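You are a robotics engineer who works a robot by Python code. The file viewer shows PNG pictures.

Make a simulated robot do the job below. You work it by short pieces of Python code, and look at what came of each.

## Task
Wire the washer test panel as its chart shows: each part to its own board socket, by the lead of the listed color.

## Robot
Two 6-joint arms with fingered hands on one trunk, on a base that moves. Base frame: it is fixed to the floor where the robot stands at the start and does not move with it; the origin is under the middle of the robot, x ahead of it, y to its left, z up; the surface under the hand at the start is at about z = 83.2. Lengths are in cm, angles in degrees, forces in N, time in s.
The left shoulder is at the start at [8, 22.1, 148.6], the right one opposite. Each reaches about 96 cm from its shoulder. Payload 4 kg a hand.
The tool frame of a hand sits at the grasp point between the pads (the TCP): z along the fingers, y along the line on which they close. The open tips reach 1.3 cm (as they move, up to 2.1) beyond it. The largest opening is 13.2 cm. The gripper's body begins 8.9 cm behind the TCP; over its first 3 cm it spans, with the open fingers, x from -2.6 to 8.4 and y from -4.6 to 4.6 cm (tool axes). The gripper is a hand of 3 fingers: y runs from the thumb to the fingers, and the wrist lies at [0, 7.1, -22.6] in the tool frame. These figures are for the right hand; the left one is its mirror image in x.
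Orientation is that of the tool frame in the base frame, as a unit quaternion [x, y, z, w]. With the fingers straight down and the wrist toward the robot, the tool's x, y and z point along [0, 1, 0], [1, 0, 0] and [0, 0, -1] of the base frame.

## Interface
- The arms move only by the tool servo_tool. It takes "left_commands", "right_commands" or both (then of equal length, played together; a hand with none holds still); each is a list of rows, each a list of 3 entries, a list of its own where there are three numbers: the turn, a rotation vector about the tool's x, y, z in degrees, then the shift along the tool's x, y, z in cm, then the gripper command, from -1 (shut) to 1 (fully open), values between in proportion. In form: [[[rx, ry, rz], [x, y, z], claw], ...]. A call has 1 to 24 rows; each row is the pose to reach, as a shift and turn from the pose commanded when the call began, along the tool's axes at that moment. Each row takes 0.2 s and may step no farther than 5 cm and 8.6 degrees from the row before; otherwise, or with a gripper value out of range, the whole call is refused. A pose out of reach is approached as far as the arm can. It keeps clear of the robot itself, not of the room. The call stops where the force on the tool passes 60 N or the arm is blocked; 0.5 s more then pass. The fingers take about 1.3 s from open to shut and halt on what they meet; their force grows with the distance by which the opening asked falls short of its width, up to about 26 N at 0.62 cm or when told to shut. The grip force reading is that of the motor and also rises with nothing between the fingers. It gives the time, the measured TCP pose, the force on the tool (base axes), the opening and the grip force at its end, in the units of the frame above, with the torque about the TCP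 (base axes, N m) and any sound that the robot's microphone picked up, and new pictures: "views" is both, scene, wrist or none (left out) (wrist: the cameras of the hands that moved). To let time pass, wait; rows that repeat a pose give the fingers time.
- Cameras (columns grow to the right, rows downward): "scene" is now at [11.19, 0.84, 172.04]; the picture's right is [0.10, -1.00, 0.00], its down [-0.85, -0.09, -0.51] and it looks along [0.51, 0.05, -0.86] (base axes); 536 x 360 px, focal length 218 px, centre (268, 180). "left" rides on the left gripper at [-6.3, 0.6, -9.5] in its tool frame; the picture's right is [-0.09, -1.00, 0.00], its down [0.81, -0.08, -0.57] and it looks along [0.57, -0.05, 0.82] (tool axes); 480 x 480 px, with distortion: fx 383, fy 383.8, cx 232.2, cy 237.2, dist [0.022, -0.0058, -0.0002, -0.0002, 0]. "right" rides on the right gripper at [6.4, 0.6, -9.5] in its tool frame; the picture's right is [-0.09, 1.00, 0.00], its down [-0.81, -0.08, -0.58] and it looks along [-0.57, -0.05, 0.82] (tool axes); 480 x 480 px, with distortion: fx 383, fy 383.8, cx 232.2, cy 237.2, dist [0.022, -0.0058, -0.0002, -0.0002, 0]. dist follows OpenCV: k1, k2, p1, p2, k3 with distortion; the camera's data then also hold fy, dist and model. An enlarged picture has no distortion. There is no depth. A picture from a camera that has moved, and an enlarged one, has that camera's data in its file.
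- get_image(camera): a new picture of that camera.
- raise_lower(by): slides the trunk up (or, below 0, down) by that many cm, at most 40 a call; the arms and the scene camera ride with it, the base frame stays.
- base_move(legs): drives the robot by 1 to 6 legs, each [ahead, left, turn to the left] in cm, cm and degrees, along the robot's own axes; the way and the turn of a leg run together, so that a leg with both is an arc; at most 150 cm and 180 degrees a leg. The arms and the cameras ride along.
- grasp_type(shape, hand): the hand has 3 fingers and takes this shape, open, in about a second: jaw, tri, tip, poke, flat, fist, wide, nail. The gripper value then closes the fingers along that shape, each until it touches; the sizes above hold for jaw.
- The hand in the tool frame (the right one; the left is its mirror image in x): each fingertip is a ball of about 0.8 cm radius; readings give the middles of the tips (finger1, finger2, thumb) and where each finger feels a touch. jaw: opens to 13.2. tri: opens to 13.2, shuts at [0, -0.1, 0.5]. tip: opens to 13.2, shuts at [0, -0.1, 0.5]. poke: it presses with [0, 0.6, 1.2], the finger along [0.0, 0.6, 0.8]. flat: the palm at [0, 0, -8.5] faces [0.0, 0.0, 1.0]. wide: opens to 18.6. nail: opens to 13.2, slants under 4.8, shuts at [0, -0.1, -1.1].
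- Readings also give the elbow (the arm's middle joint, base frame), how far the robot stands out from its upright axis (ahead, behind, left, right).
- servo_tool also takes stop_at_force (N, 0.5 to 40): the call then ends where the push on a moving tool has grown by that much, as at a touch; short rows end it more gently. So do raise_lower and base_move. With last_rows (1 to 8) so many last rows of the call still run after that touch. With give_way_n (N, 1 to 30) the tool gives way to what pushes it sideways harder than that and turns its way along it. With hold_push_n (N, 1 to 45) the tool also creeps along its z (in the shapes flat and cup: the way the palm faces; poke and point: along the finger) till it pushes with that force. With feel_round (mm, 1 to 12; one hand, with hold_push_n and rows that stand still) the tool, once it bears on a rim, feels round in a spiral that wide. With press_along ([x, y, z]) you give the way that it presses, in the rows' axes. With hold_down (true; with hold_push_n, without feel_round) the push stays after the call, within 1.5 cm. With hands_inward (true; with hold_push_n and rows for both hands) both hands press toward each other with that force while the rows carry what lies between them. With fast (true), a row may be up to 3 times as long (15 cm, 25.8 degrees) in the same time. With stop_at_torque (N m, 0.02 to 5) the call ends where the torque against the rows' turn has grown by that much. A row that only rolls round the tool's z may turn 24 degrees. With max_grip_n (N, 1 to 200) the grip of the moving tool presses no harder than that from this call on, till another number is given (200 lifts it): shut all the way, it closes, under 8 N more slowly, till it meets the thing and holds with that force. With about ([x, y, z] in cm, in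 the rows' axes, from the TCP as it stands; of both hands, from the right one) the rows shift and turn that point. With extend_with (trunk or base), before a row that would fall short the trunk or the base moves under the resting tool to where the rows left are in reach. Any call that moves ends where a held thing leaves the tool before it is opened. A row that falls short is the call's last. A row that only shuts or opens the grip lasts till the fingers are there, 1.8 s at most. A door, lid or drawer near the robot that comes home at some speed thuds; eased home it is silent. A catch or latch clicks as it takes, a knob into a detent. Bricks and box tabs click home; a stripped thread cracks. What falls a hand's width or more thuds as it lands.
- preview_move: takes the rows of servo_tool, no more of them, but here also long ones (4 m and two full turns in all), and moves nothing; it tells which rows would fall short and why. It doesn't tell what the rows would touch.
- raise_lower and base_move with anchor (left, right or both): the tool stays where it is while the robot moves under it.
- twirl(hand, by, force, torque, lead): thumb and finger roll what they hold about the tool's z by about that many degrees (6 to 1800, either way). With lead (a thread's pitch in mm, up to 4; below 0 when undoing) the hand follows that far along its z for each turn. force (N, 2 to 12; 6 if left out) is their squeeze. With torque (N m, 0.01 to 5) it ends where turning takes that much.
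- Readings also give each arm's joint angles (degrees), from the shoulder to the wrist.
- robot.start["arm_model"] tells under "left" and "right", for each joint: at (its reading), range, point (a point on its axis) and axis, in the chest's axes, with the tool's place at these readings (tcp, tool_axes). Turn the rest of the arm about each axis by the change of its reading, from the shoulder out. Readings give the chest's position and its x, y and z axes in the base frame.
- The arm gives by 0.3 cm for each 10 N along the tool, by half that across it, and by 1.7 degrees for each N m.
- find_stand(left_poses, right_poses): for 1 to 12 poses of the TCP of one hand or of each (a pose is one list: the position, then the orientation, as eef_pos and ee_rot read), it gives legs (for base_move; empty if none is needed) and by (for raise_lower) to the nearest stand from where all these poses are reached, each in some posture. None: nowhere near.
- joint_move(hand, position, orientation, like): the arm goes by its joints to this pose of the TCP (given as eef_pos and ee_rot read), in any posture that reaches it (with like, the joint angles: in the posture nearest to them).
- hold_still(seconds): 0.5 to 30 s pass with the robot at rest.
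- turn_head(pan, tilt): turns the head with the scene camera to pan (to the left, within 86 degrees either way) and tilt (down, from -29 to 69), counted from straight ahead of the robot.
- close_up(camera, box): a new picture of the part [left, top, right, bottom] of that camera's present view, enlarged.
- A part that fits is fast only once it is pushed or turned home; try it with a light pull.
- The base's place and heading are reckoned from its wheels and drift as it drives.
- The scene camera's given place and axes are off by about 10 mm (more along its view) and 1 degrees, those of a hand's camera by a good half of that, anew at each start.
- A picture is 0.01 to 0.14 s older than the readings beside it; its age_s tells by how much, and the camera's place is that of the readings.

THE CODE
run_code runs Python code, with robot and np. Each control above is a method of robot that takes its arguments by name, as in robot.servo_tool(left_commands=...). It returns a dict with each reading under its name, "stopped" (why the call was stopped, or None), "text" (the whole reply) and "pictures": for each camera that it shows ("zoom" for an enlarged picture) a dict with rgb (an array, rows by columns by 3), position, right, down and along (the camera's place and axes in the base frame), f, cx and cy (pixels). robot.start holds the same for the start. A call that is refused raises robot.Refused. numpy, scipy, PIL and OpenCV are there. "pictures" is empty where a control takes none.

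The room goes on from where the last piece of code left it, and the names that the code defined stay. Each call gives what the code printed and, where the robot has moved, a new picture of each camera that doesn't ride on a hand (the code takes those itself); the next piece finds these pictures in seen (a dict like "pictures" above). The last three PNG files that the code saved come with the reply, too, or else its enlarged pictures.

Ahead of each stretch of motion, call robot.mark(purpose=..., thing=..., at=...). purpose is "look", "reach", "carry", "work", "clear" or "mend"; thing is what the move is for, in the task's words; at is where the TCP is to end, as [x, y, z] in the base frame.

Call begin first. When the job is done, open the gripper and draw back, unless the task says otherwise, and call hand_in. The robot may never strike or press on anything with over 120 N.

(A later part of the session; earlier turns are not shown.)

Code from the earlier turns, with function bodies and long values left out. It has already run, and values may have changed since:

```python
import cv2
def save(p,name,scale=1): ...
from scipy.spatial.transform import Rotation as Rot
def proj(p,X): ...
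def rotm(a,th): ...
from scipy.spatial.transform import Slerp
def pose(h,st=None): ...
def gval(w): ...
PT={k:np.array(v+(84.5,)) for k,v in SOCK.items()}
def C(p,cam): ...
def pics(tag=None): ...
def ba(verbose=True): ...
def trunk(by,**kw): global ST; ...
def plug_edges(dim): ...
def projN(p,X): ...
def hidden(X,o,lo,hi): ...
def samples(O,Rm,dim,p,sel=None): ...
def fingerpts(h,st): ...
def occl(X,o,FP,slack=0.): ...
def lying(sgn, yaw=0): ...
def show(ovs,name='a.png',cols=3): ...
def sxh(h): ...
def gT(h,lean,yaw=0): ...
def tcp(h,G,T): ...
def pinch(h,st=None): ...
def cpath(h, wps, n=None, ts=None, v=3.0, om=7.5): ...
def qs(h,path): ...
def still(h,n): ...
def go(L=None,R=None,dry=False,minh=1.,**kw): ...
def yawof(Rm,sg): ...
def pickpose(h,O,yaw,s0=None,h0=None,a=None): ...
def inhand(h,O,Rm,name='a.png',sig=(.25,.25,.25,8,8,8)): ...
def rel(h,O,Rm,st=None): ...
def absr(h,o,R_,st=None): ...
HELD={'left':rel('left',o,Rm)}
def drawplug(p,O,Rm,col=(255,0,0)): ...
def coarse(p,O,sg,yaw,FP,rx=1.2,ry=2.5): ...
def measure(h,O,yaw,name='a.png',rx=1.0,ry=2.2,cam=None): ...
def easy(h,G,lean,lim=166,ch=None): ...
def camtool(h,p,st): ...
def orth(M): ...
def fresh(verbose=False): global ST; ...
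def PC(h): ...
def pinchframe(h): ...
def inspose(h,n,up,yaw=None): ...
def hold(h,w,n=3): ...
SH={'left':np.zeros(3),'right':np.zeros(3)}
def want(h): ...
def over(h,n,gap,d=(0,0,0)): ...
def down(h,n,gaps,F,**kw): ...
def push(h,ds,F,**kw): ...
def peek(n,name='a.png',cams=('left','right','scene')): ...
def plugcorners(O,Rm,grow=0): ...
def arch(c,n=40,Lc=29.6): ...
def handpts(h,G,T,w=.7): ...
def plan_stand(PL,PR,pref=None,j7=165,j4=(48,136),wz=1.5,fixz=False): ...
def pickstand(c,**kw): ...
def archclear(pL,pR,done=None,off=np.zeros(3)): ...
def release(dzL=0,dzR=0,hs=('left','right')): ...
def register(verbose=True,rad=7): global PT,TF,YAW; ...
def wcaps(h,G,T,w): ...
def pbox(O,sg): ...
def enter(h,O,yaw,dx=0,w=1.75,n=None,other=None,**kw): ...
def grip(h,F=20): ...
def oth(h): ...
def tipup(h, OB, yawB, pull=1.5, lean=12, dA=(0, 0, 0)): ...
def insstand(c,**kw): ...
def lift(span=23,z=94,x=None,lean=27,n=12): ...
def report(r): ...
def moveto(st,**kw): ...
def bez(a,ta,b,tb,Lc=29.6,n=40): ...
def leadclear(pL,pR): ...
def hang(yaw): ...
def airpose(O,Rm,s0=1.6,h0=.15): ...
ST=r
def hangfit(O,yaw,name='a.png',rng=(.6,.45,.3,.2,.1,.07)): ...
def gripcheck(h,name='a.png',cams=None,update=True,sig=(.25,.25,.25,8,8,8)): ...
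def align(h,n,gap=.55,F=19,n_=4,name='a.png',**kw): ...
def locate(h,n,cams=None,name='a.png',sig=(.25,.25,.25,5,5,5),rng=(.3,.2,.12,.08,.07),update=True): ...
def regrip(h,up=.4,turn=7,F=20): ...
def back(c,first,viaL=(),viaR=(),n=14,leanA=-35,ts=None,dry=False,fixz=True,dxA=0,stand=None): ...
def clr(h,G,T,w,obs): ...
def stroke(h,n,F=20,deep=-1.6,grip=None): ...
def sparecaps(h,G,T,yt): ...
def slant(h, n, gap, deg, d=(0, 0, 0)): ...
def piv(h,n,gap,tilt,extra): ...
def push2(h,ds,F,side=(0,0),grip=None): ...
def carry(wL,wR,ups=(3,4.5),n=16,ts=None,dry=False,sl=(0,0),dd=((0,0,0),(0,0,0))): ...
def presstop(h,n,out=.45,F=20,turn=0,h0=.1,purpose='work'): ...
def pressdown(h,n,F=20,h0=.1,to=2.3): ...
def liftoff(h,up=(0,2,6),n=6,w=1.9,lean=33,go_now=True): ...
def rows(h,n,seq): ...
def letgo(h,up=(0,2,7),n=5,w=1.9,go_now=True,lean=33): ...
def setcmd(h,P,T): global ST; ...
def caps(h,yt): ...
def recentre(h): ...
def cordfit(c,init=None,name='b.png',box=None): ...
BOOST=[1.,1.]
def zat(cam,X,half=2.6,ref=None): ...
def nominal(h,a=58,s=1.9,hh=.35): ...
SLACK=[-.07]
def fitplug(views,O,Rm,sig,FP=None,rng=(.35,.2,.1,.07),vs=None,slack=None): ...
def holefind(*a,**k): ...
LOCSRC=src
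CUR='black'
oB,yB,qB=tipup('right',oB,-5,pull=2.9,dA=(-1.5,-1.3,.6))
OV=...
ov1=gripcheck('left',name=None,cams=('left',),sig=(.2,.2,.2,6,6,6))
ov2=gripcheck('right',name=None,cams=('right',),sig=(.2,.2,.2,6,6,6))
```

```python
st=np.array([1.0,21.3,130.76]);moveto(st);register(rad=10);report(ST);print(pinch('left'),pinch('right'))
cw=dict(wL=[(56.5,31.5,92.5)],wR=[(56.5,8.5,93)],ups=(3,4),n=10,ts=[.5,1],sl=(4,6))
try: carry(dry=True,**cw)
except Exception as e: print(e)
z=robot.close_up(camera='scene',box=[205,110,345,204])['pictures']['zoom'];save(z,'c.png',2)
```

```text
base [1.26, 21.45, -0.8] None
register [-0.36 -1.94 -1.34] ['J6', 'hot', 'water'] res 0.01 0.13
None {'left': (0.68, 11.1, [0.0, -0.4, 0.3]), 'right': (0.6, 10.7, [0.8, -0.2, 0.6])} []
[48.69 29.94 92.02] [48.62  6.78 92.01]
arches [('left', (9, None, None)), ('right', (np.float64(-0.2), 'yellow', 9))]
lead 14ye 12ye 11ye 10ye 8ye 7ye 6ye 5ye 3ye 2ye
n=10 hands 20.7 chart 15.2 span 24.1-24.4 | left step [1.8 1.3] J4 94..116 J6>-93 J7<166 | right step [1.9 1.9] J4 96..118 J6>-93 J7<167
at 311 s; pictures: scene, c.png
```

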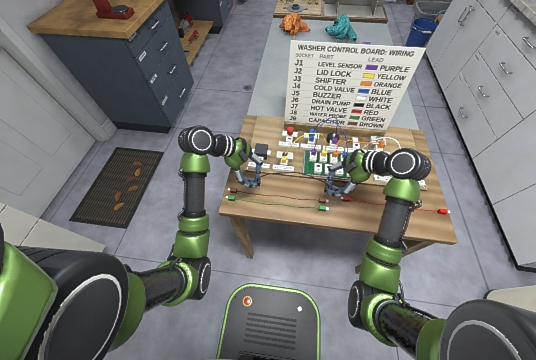

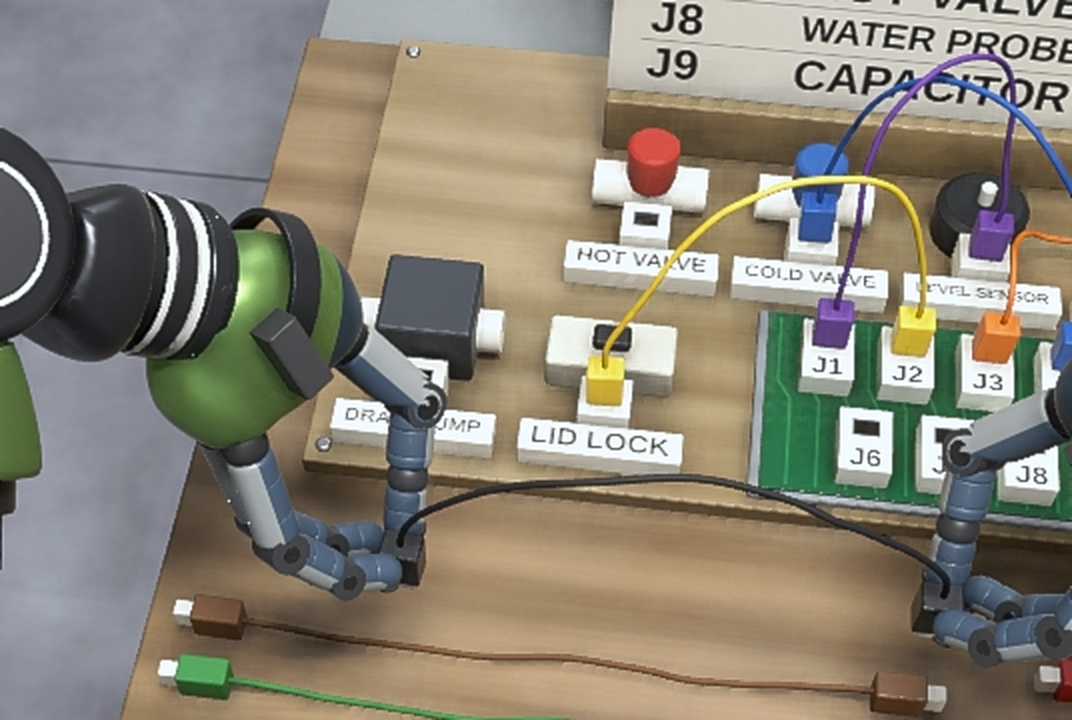

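```python
carry(**cw)
o,R_,q=locate('left','drain',rng=(.25,.15,.1,.07))
```

```text
arches [('left', (9, None, None)), ('right', (np.float64(-0.2), 'yellow', 9))]
lead 14ye 12ye 11ye 10ye 8ye 7ye 6ye 5ye 3ye 2ye
n=10 hands 20.7 chart 15.2 span 24.1-24.4 | left step [1.8 1.3] J4 94..116 J6>-93 J7<166 | right step [1.9 1.9] J4 96..118 J6>-93 J7<167 
None {'left': (0.74, 11.3, [0.5, 0.2, 1.0]), 'right': (0.62, 11.7, [-0.6, -0.7, 0.3])} []
left:drain [-0.5  -0.15  0.06] 0.86 right: no hole scene:drain [-0.11  0.05 -0.07] 0.84
left drain tip - hole [-0.1  -0.24  2.05] tilt [-4.6 -2.3  3. ] vs expected [-0.07  0.12  0.1 ] [  0.77 181.  ] voff [ 0.02  0.01 -0.1  -0.01 -0.02  0.01]
at 313 s; pictures: scene, a.png
```

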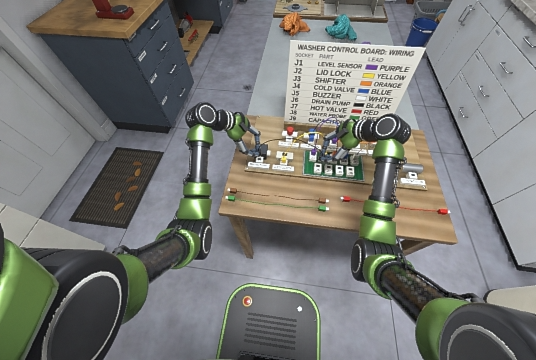

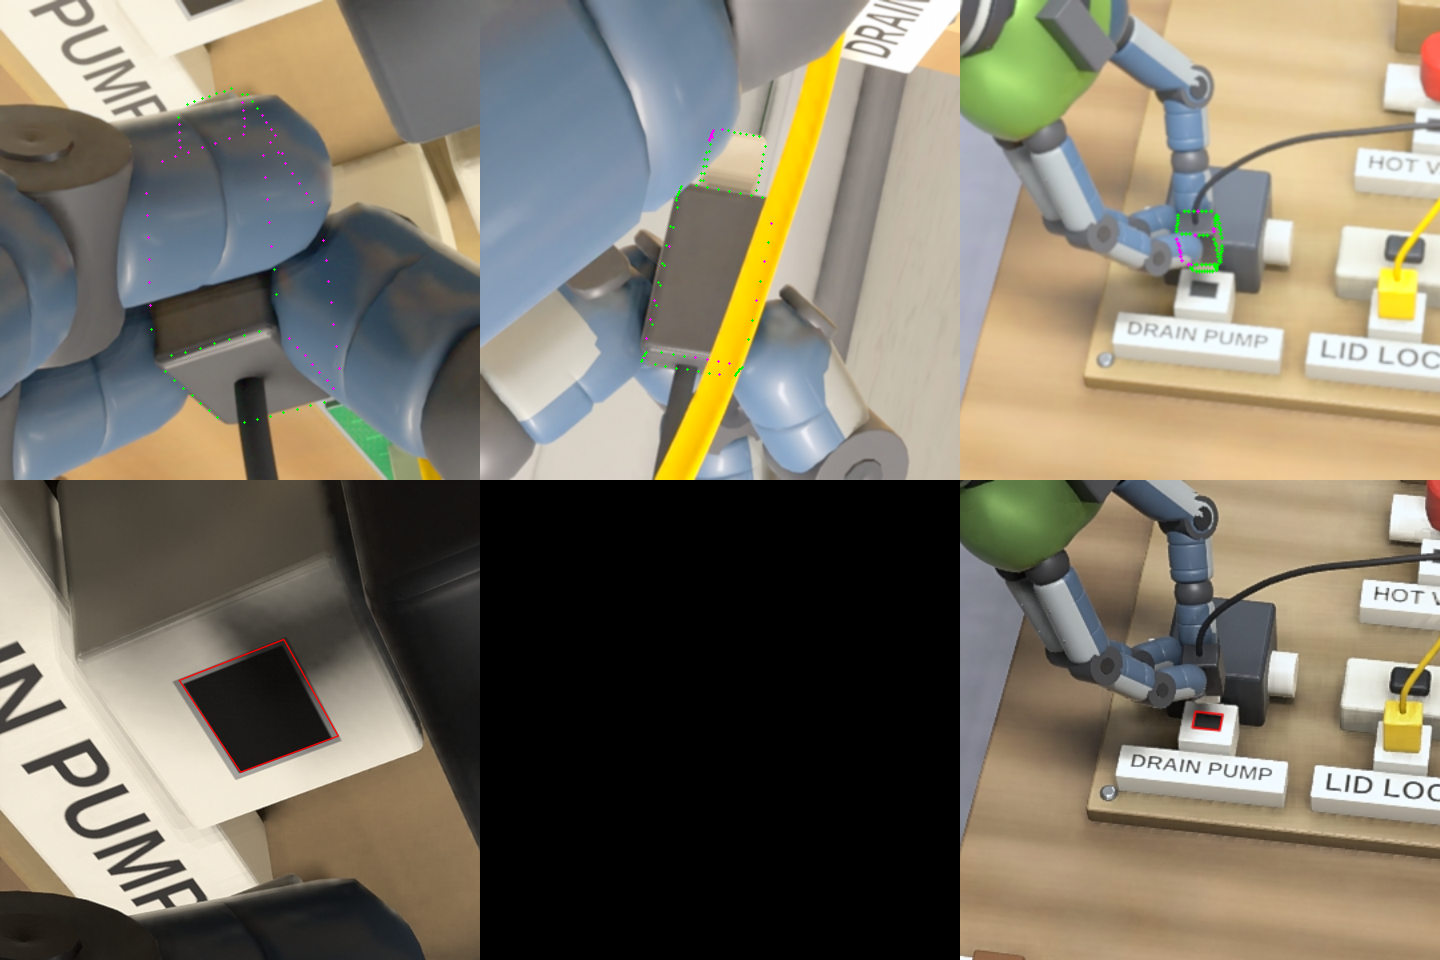

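```python
def slant2(h,n,gap,rx=0,ry=0,d=(0,0,0)):
    G,T=over(h,n,gap,d);tip=PT[n]-SH[h]+[0,0,gap]+np.array(d);Rr=Rot.from_rotvec(np.radians([rx,ry,0])).as_matrix();return tip+Rr@(G-tip),Rr@T
h='left';n='drain';G,T=slant2(h,n,.45,0,-4.5);robot.mark(purpose='carry',thing='black plug to DRAIN PUMP',at=tcp(h,G,T).tolist())
r=go(L=cpath(h,[(G,T,.2)],n=4),quiet=True);fresh();report(r)
o,R_,q=locate(h,n,rng=(.25,.15,.1,.07))
O,Rm=absr(h,*HELD[h]);P,T=pose(h);print('tips',[(Rm.T@(P+T@np.array(t)-O)).round(2).tolist() for t in ST[h+'_fingertips']])
```

```text
None {'left': (0.7, 10.8, [0.7, 0.4, 0.3]), 'right': (0.61, 10.9, [0.3, -0.2, 0.3])} []
left: no hole right: no hole scene: no hole
left drain tip - hole [-0.34  0.18  0.61] tilt [2.7 1.4 1. ] vs expected [-0.15  0.07  0.06] [  0.63 152.  ] voff [-0.03 -0.05  0.07 -0.04  0.06  0.05]
tips [[1.04, 1.72, -0.79], [1.75, 0.35, 1.34], [1.97, 0.28, -1.28]]
at 315 s; pictures: scene, a.png
```

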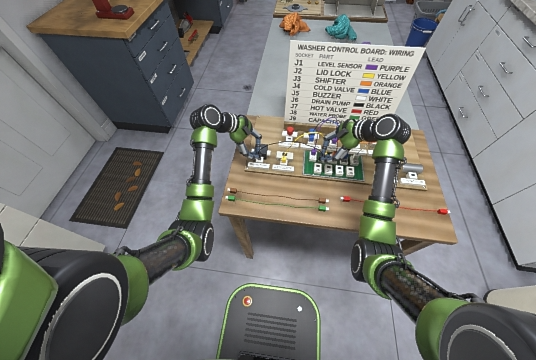

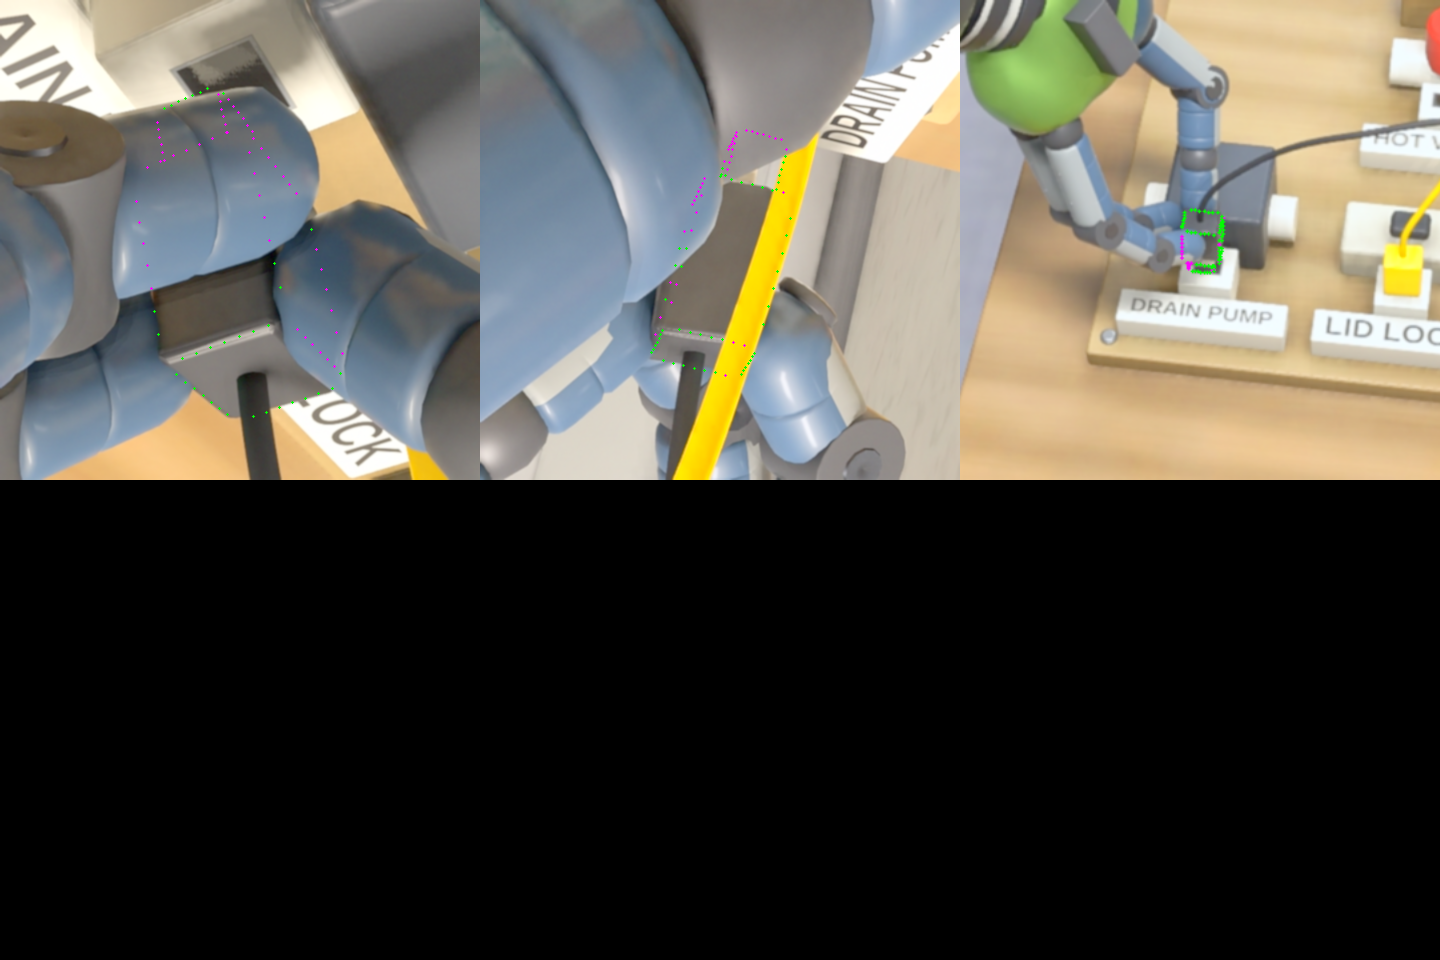

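```python
b_=list(BOOST);BOOST[:]=[.75,1.]
ims=[np.asarray(zat(c,PT[n]+[0,0,1.5]-SH.get(c,np.zeros(3)),half=2.4)['rgb']).astype('uint8') for c in('left','right')]
ref=robot.get_image(camera='scene')['pictures']['scene'];uv=proj(C(ref,'scene'),PT[n]+[0,0,1.5]);z=robot.close_up(camera='scene',box=[int(uv[0]-15),int(uv[1]-10),int(uv[0]+15),int(uv[1]+10)])['pictures']['zoom'];ims.append(np.asarray(z['rgb']).astype('uint8'));print(z['f'],z['rgb'].shape)
show(ims,'b.png');BOOST[:]=b_
```

```text
3489.2 (360, 536, 3)
at 315 s; pictures: b.png
```

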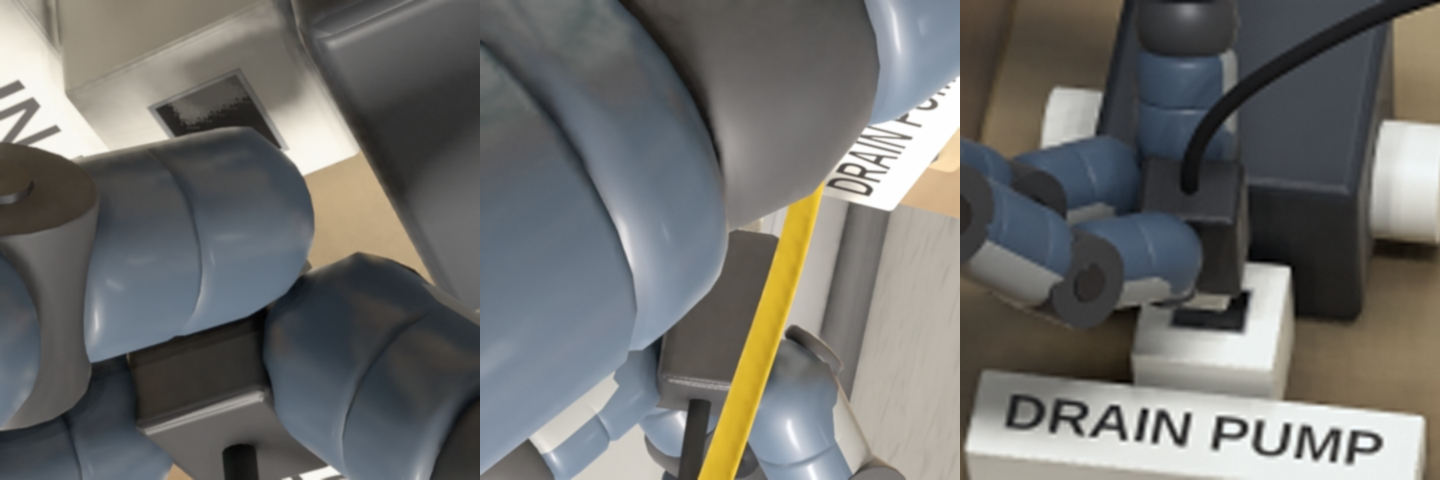

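```python
src=LOCSRC.replace("if cam!='scene': SH[cam]=SHc[cam]","SH[cam]=SHc[cam]");LOCSRC=src;exec(src,globals())
SH['scene']=np.array([-.11,.05,-.07])
Rexp=Rot.from_rotvec(np.radians([1,-4.5,0])).as_matrix()@want(h);HELD[h]=rel(h,o-np.array([-.15,.07,.06])-SH[h],Rexp)
TRUST={'scene'};BOOST[:]=[.6,1.3]
o,R_,q=locate(h,n,cams=('left','scene'),rng=(.15,.1,.08,.07),sig=(.15,.15,.15,3,3,3));TRUST=set()
```

```text
left: no hole scene: no hole
left drain tip - hole [-0.06  0.15  0.53] tilt [ 1.5 -4.6  0.5] vs expected [ 0.03  0.06 -0.02] [ 0.74 98.  ] voff [-0.    0.03 -0.   -0.  ]
at 315 s; pictures: a.png
```

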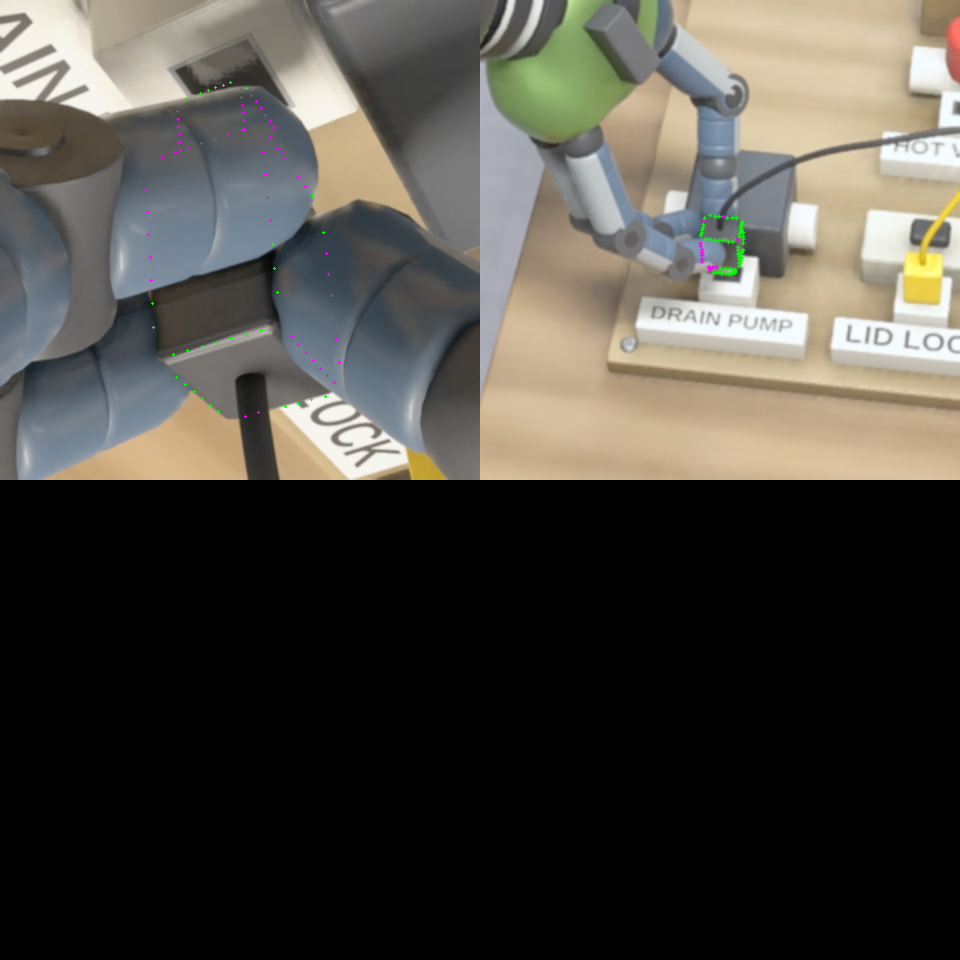

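```python
robot.mark(purpose='work',thing='black plug into DRAIN PUMP',at=tcp(h,*over(h,n,-.6)).tolist())
p=[(tcp(h,*slant2(h,n,g,0,-4.5)),slant2(h,n,g,0,-4.5)[1],gval(.2)) for g in(.35,.15,-.05,-.3,-.55,-.8,-1.0)]
r=go(L=p,quiet=True,stop_at_force=10);fresh();report(r);print([l for l in ST['text'].split('\n') if l.startswith('left_touch')],r['left_fingertips'],r['left_ft_torque'])
O,Rm=absr(h,*HELD[h]);print('tip by the hand',O+SH[h]-.9*Rm[:,0]-PT[n])
def look3(n,half=2.4,name='b.png',up=1.5):
    b_=list(BOOST);BOOST[:]=[.75,1.]
    ims=[np.asarray(zat(c,PT[n]+[0,0,up]-SH.get(c,np.zeros(3)),half=half)['rgb']).astype('uint8') for c in('left','right')]
    ref=robot.get_image(camera='scene')['pictures']['scene'];uv=proj(C(ref,'scene'),PT[n]+[0,0,up]);z=robot.close_up(camera='scene',box=[int(uv[0]-18),int(uv[1]-12),int(uv[0]+18),int(uv[1]+12)])['pictures']['zoom'];ims.append(np.asarray(z['rgb']).astype('uint8'))
    show(ims,name);BOOST[:]=b_
look3(n)
```

```text
n=7 hands 21.2 chart 14.2 span 24.5-24.7 | left step [0.2 1.6] J4 91..92 J6>-80 J7<159 
stopped in row 7 (left hand): the force on the tool changed by as much as was asked; the commanded pose now lies on the row's line, as far along as the tool got {'left': (0.8, 11.3, [-3.6, -0.2, 3.2]), 'right': (0.61, 10.9, [0.2, 1.0, -0.4])} []
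['left_touch: [[-0.78, 0.05, 0.87], [0.85, 1.03, 0.37], [0.09, -0.37, 0.49]]'] [[-1.27, 0.32, 0.32], [1.13, 1.44, 0.48], [-0.1, -0.66, 0.18]] [-0.01, 0.02, -0.02]
tip by the hand [ 0.11 -0.1  -0.43]
at 317 s; pictures: scene, b.png
```

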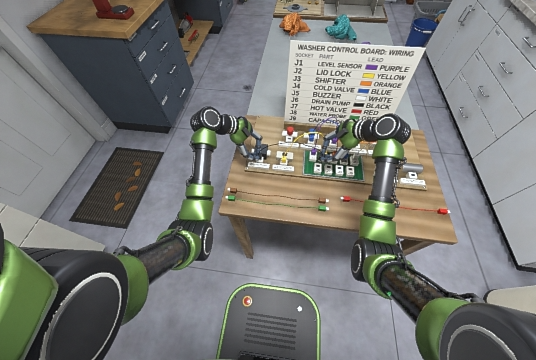

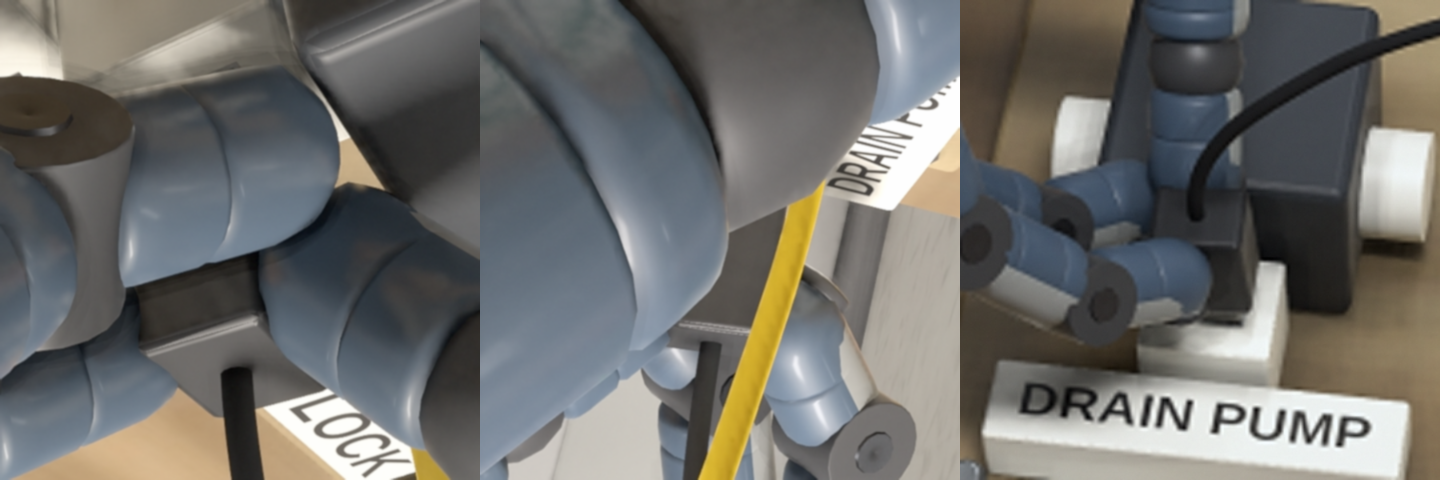

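```python
g=pinch('right');T=rotm([1,0,0],np.radians(-16))@pose('right')[1];e=g+[-1.5,3.8,.5]
robot.mark(purpose='work',thing='black plug into DRAIN PUMP',at=tcp('left',*over('left','drain',-.9)).tolist())
r=go(R=cpath('right',[(e,T,.2)],n=4),quiet=True);fresh();report(r)
h='left';n='drain';sg=1;P,T=pose(h);Fv=np.array(ST[h+'_contact_force']);c=Fv*[.03,.03,.058];g=pinch(h);print(g+SH[h]-PT[n])
T2_=rotm([0,1,0],np.radians(4))@T;B=PT[n]-SH[h]+[0,.15,0];e=B+[-.1,0,3.95];Tm=Slerp([0,1],Rot.from_matrix([T,T2_]))(.5).as_matrix()
p=[(P+c+[-.1,0,.1],T,gval(1.4)),(P+c+[-.1,0,.35],T,gval(1.45)),(tcp(h,g+[-.05,-.05,1.2],Tm)+c,Tm,gval(1.45)),(tcp(h,e,T2_)+c,T2_,gval(1.2))]
r=go(L=p,quiet=True,max_grip_n=20);fresh();report(r);HELD.pop(h,None);print(pinch(h)+SH[h]-PT[n]);look3(n,half=2.8)
```

```text
None {'left': (0.8, 11.4, [-3.1, -0.3, 3.0]), 'right': (0.61, 10.7, [-0.1, 0.9, -0.7])} []
[-0.01  0.11  2.41]
None {'left': (1.07, 0.1, [-0.3, -0.1, -0.9]), 'right': (0.61, 10.7, [0.4, 0.6, 0.6])} []
[-0.13  0.05  4.2 ]
at 320 s; pictures: scene, b.png
```

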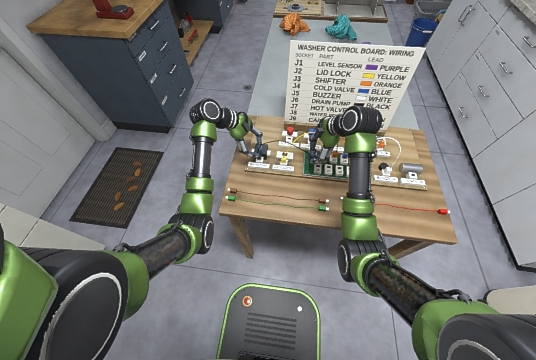

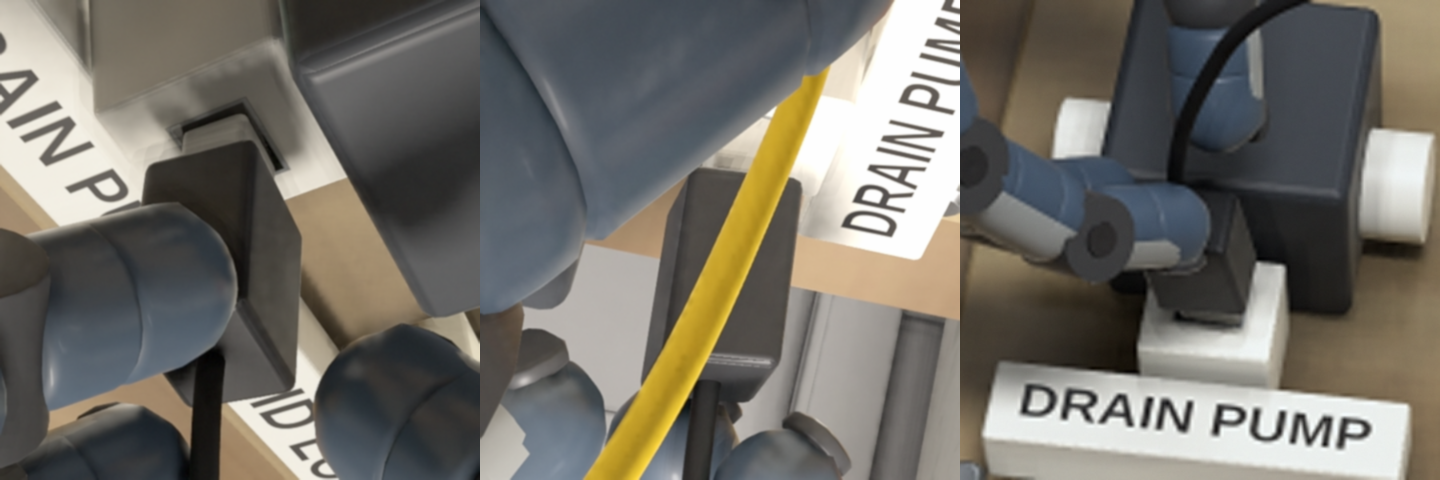

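```python
HELD[h]=rel(h,PT[n]-SH[h]+[-.1,.1,.55],Rot.from_rotvec(np.radians([-6,-7,0])).as_matrix()@want(h))
TRUST={'scene'};SLACK[0]=-.07;o,R_,q=locate(h,n,cams=('left','scene'),rng=(.35,.25,.15,.1,.07),sig=(.25,.25,.25,7,7,7));TRUST=set();HELD.pop(h)
print('top',o+2.35*R_[:,0]-PT[n])
```

```text
left: no hole scene: no hole
left drain tip - hole [-0.08 -0.12 -0.17] tilt [-7.8 -4.3 -4.3] vs expected [-0.04 -0.1   0.17] [  0.77 125.  ] voff [ 0.04  0.14 -0.   -0.  ]
top [-0.31  0.33  3.05]
at 320 s; pictures: a.png
```

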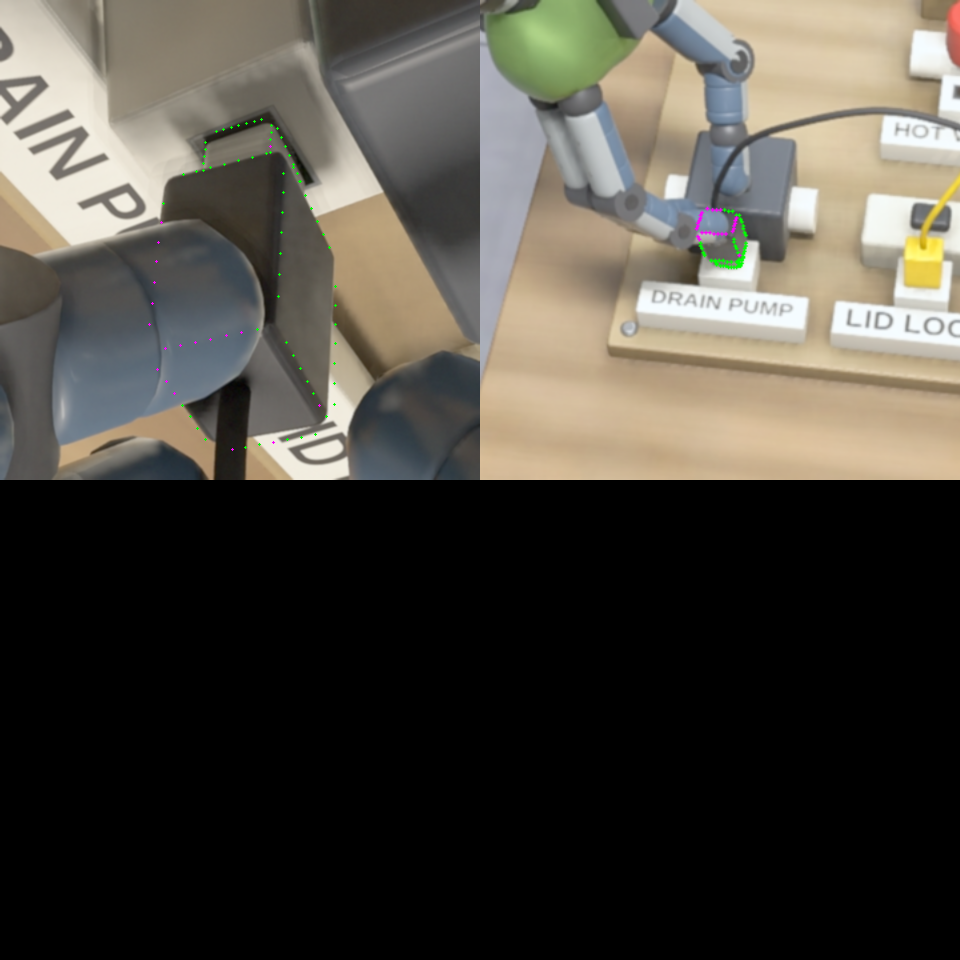

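```python
top=o+2.35*R_[:,0]-SH[h];T=pose(h)[1];G=top+[0,0.02,.3]
p=[(tcp(h,G+[0,0,.3],T),T,gval(1.35)),(tcp(h,G,T),T,gval(1.35)),(tcp(h,G,T),T,gval(.2)),(tcp(h,G-[0,.1,.15],T),T,gval(.2))]
B=PT[n]-SH[h];p+=[(tcp(h,B+[-.12,.1,3.0],T),T,gval(.2))]
r=go(L=p,quiet=True,max_grip_n=12);fresh();report(r);print(pinch(h)+SH[h]-PT[n],r['left_fingertips'],[l for l in ST['text'].split('\n') if l.startswith('left_touch')]);look3(n,half=2.8)
```

```text
None {'left': (0.1, 10.8, [-3.1, 2.5, 9.4]), 'right': (0.61, 10.8, [0.2, -0.6, -0.3])} []
[-0.27  0.45  3.41] [[-1.12, 0.58, 0.39], [1.21, 1.1, 0.57], [-0.05, -0.58, 0.24]] ['left_touch: [[-0.7, 0.38, 1.17], [0.84, 0.93, 1.31], [0.02, -0.19, 0.74]]']
at 322 s; pictures: scene, b.png
```

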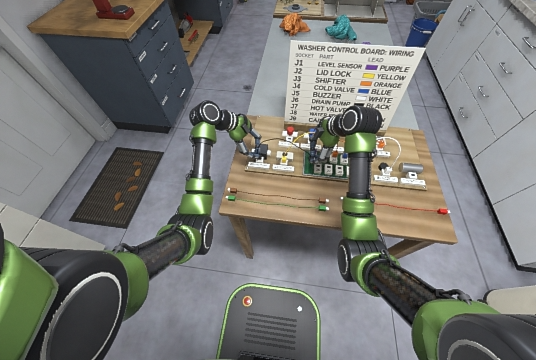

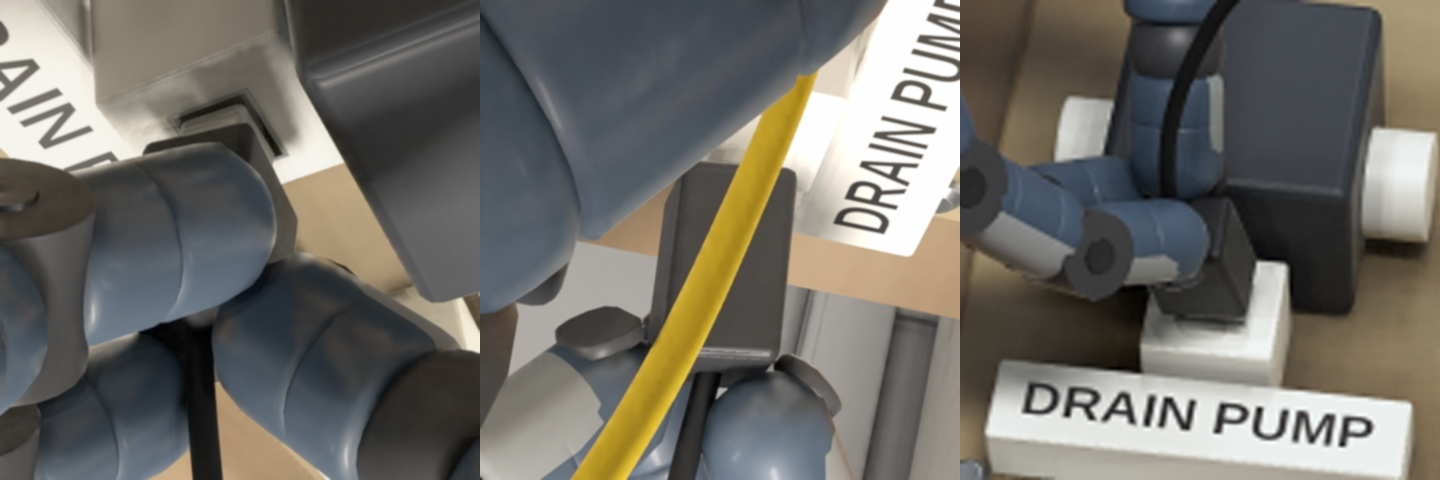

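```python
P,T=pose(h)
p=[(P+d,T,gval(.2)) for d in np.array([[.1,-.2,.1],[.15,-.35,.05],[.15,-.4,-.2],[.15,-.4,-.45],[.15,-.4,-.7]])]
r=go(L=p,quiet=True,stop_at_force=14);fresh();report(r);print(pinch(h)+SH[h]-PT[n],r['left_fingertips'],[l for l in ST['text'].split('\n') if l.startswith('left_touch')]);look3(n,half=2.8)
```

```text
stopped in row 5 (left hand): the force on the tool changed by as much as was asked; the commanded pose now lies on the row's line, as far along as the tool got {'left': (0.09, 12.0, [-2.2, 3.0, 3.1]), 'right': (0.61, 10.8, [-0.9, 0.6, -0.7])} []
[0.07 0.34 3.43] [[-1.12, 0.58, 0.39], [1.21, 1.1, 0.57], [-0.04, -0.48, 0.25]] ['left_touch: [[-0.73, 0.41, 1.36], [0.7, 1.0, 1.29], [0.27, -0.26, 1.01]]']
at 324 s; pictures: scene, b.png
```

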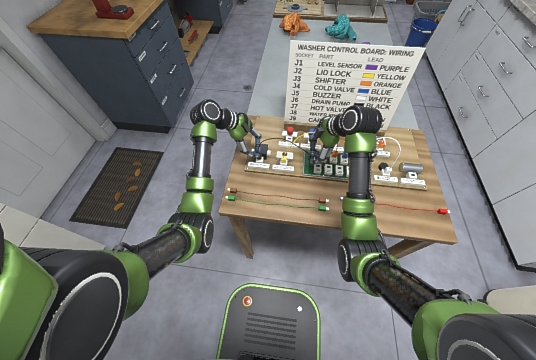

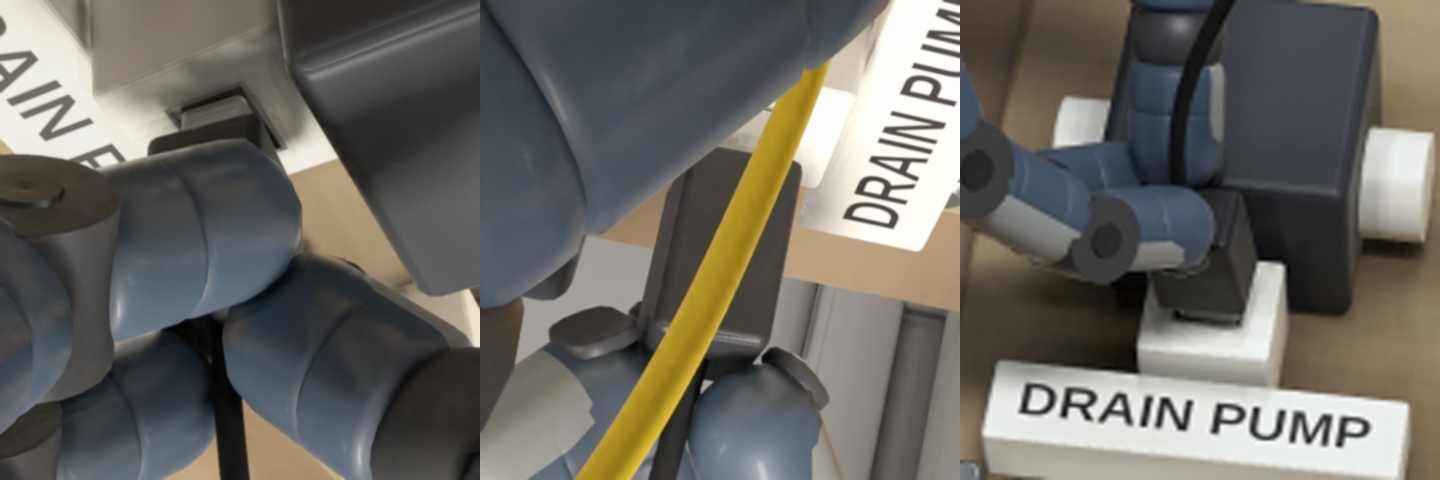

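```python
HELD[h]=rel(h,PT[n]-SH[h]+[-.05,0,.65],Rot.from_rotvec(np.radians([-7,-2,-3])).as_matrix()@want(h))
TRUST={'scene'};o,R_,q=locate(h,n,cams=('left','right','scene'),rng=(.3,.2,.12,.1,.07),sig=(.25,.25,.25,7,7,7));TRUST=set();HELD.pop(h)
print('top',o+2.35*R_[:,0]-PT[n]);look3(n,half=1.3,up=.3)
```

```text
left: no hole right: no hole scene: no hole
left drain tip - hole [-0.14 -0.06 -0.23] tilt [-6.2  3.1 -7.3] vs expected [-0.03  0.03  0.01] [  0.72 149.  ] voff [ 0.07  0.08  0.04 -0.08 -0.   -0.  ]
top [0.06 0.28 2.99]
at 324 s; pictures: a.png, b.png
```

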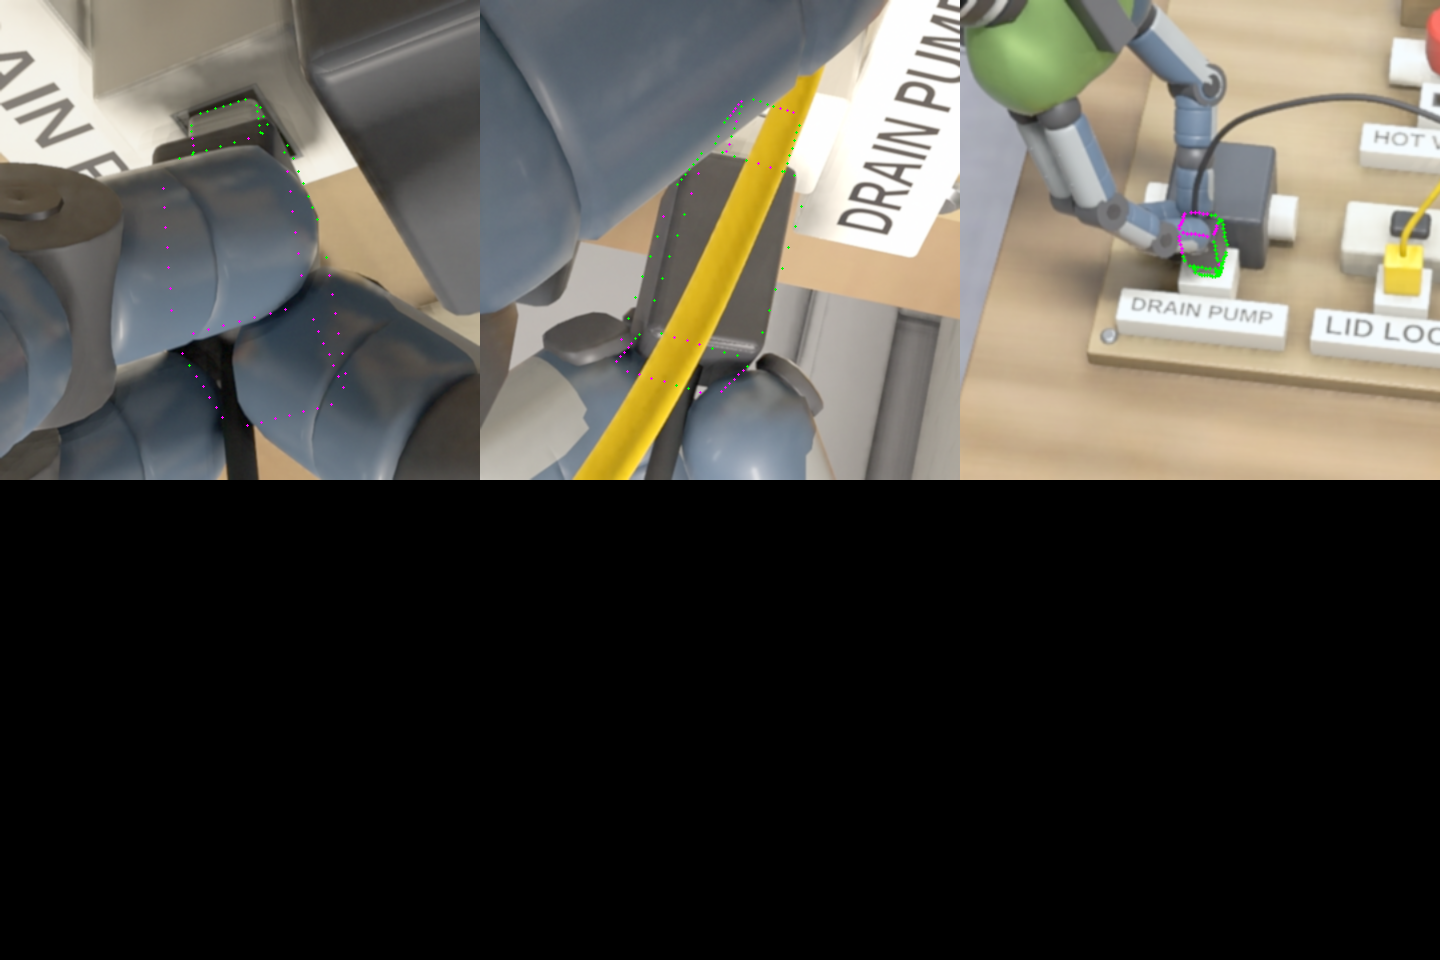

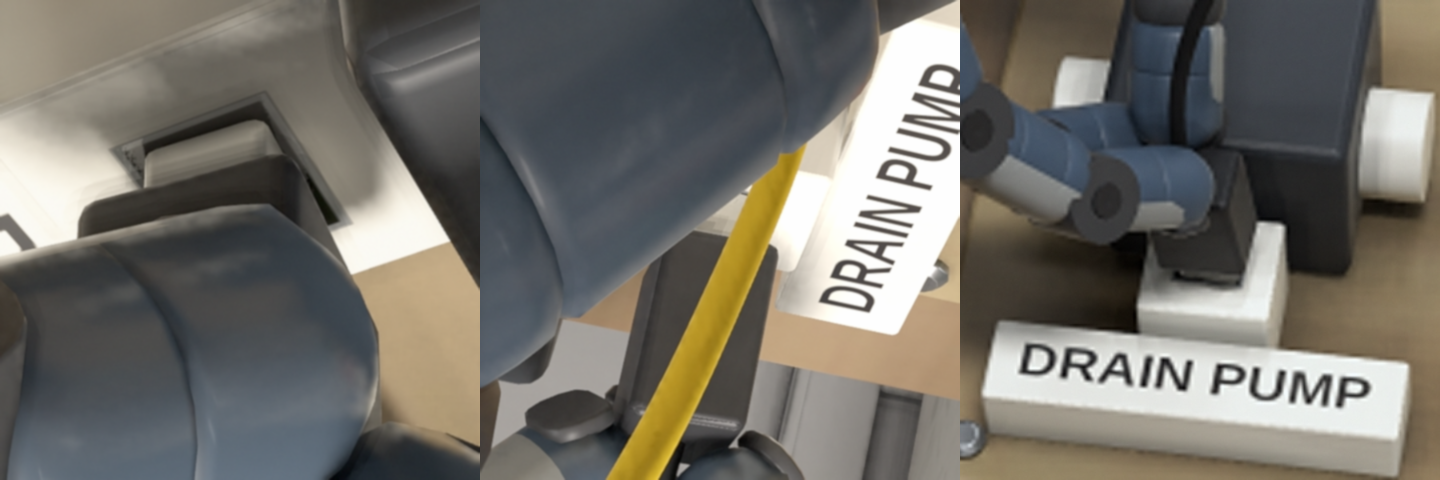

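```python
a,b=pics(); show([np.asarray(a['rgb']).astype('uint8'),np.asarray(b['rgb']).astype('uint8')],'c.png')
T=pose('left')[1];F_=T@pinchframe('left');print('pinch axis',F_[:,1],'finger dir',F_[:,2],'YAW',YAW);print(pinch('right'),C(b,'right')['position'])
# the pump's near top edge from two cameras
zl=zat('left',PT[n]+[1.6,0,1.3]-SH['left'],half=3.2);ref=robot.get_image(camera='scene')['pictures']['scene'];zs=zat('scene',PT[n]+[1.6,0,1.3],ref=ref)
ims=[]
for z,s in((zl,SH['left']),(zs,SH['scene'])):
    im=np.asarray(z['rgb']).astype('uint8').copy()
    for y in np.arange(-2.4,2.5,.4): u=proj(z,PT[n]+[1.6,y,1.36]-s);cv2.circle(im,(int(u[0]),int(u[1])),2,(255,0,0),-1)
    ims.append(im)
show(ims,'b.png')
```

```text
pinch axis [-1.    0.09  0.05] finger dir [-0.08 -0.47 -0.88] YAW -1.3389363630857372
[60.63 12.17 91.9 ] [ 63.28   3.44 100.34]
at 324 s; pictures: c.png, b.png
```

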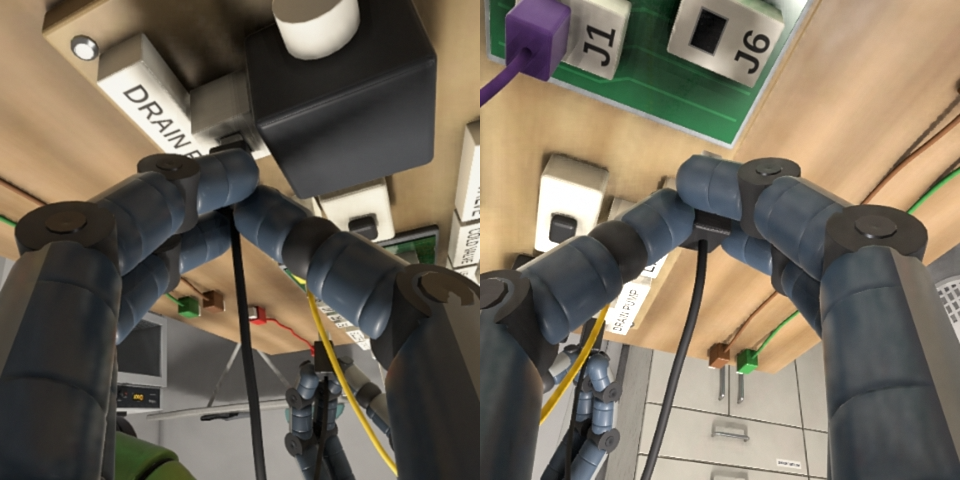

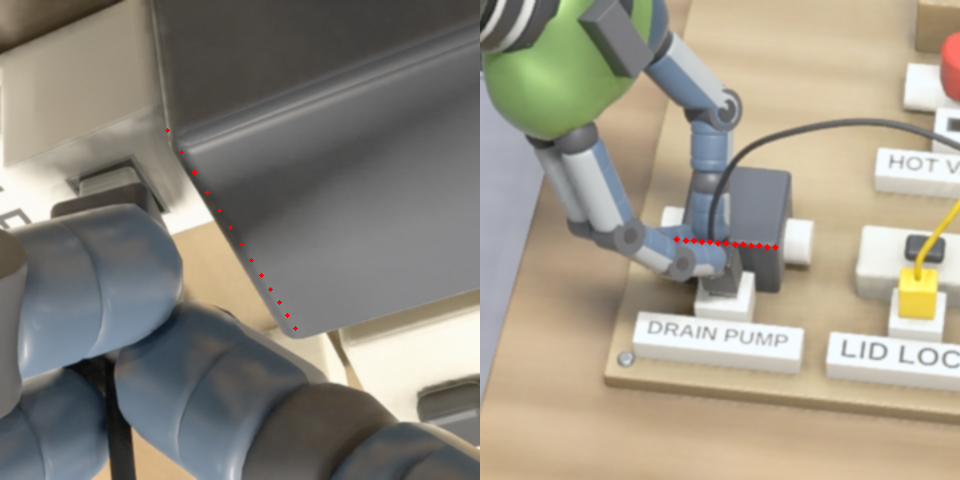

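```python
P,T=pose(h);c=np.array(ST[h+'_contact_force'])*[.03,.03,.058];g=pinch(h)
Tn=gT('left',36,YAW);G=o+R_@[2.1,.22,0]-SH[h];print(G-g)
robot.mark(purpose='mend',thing='black plug, caught on the rim of DRAIN PUMP',at=tcp(h,G,Tn).tolist())
Tm=Slerp([0,1],Rot.from_matrix([T,Tn]))(.5).as_matrix()
p=[(P+c+[0,0,.05],T,gval(1.45)),(tcp(h,(g+G)/2+[0,0,.25],Tm)+c,Tm,gval(1.5)),(tcp(h,G,Tn)+c,Tn,gval(1.5))]
r=go(L=p,quiet=True,max_grip_n=11);fresh();report(r);print(pinch(h)+SH[h]-PT[n],[l for l in ST['text'].split('\n') if l.startswith('left_touch')])
HELD[h]=rel(h,o-SH[h],R_);TRUST={'scene'};o,R_,q=locate(h,n,cams=('left','scene'),rng=(.3,.2,.12,.1,.07),sig=(.25,.25,.25,7,7,7));TRUST=set()
O,Rm=absr(h,*HELD[h]);P,T=pose(h);print('tips',[(Rm.T@(P+T@np.array(t)-O)).round(2).tolist() for t in ST[h+'_fingertips']]);look3(n,half=2.2,up=1)
```

```text
[ 0.01  0.13 -0.71]
None {'left': (1.39, 0.0, [-0.1, -0.4, -0.3]), 'right': (0.61, 11.4, [-0.9, -0.4, -0.5])} []
[0.22 0.45 2.96] []
left: no hole scene: no hole
left drain tip - hole [ 0.04 -0.04 -0.35] tilt [-5.2  0.6 -3.5] vs expected [ 0.13  0.01 -0.11] [  0.74 142.  ] voff [0.11 0.03 0.   0.  ]
tips [[1.17, 1.94, 0.4], [2.25, 0.21, 1.52], [2.53, -0.04, -2.07]]
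at 325 s; pictures: scene, a.png, b.png
```

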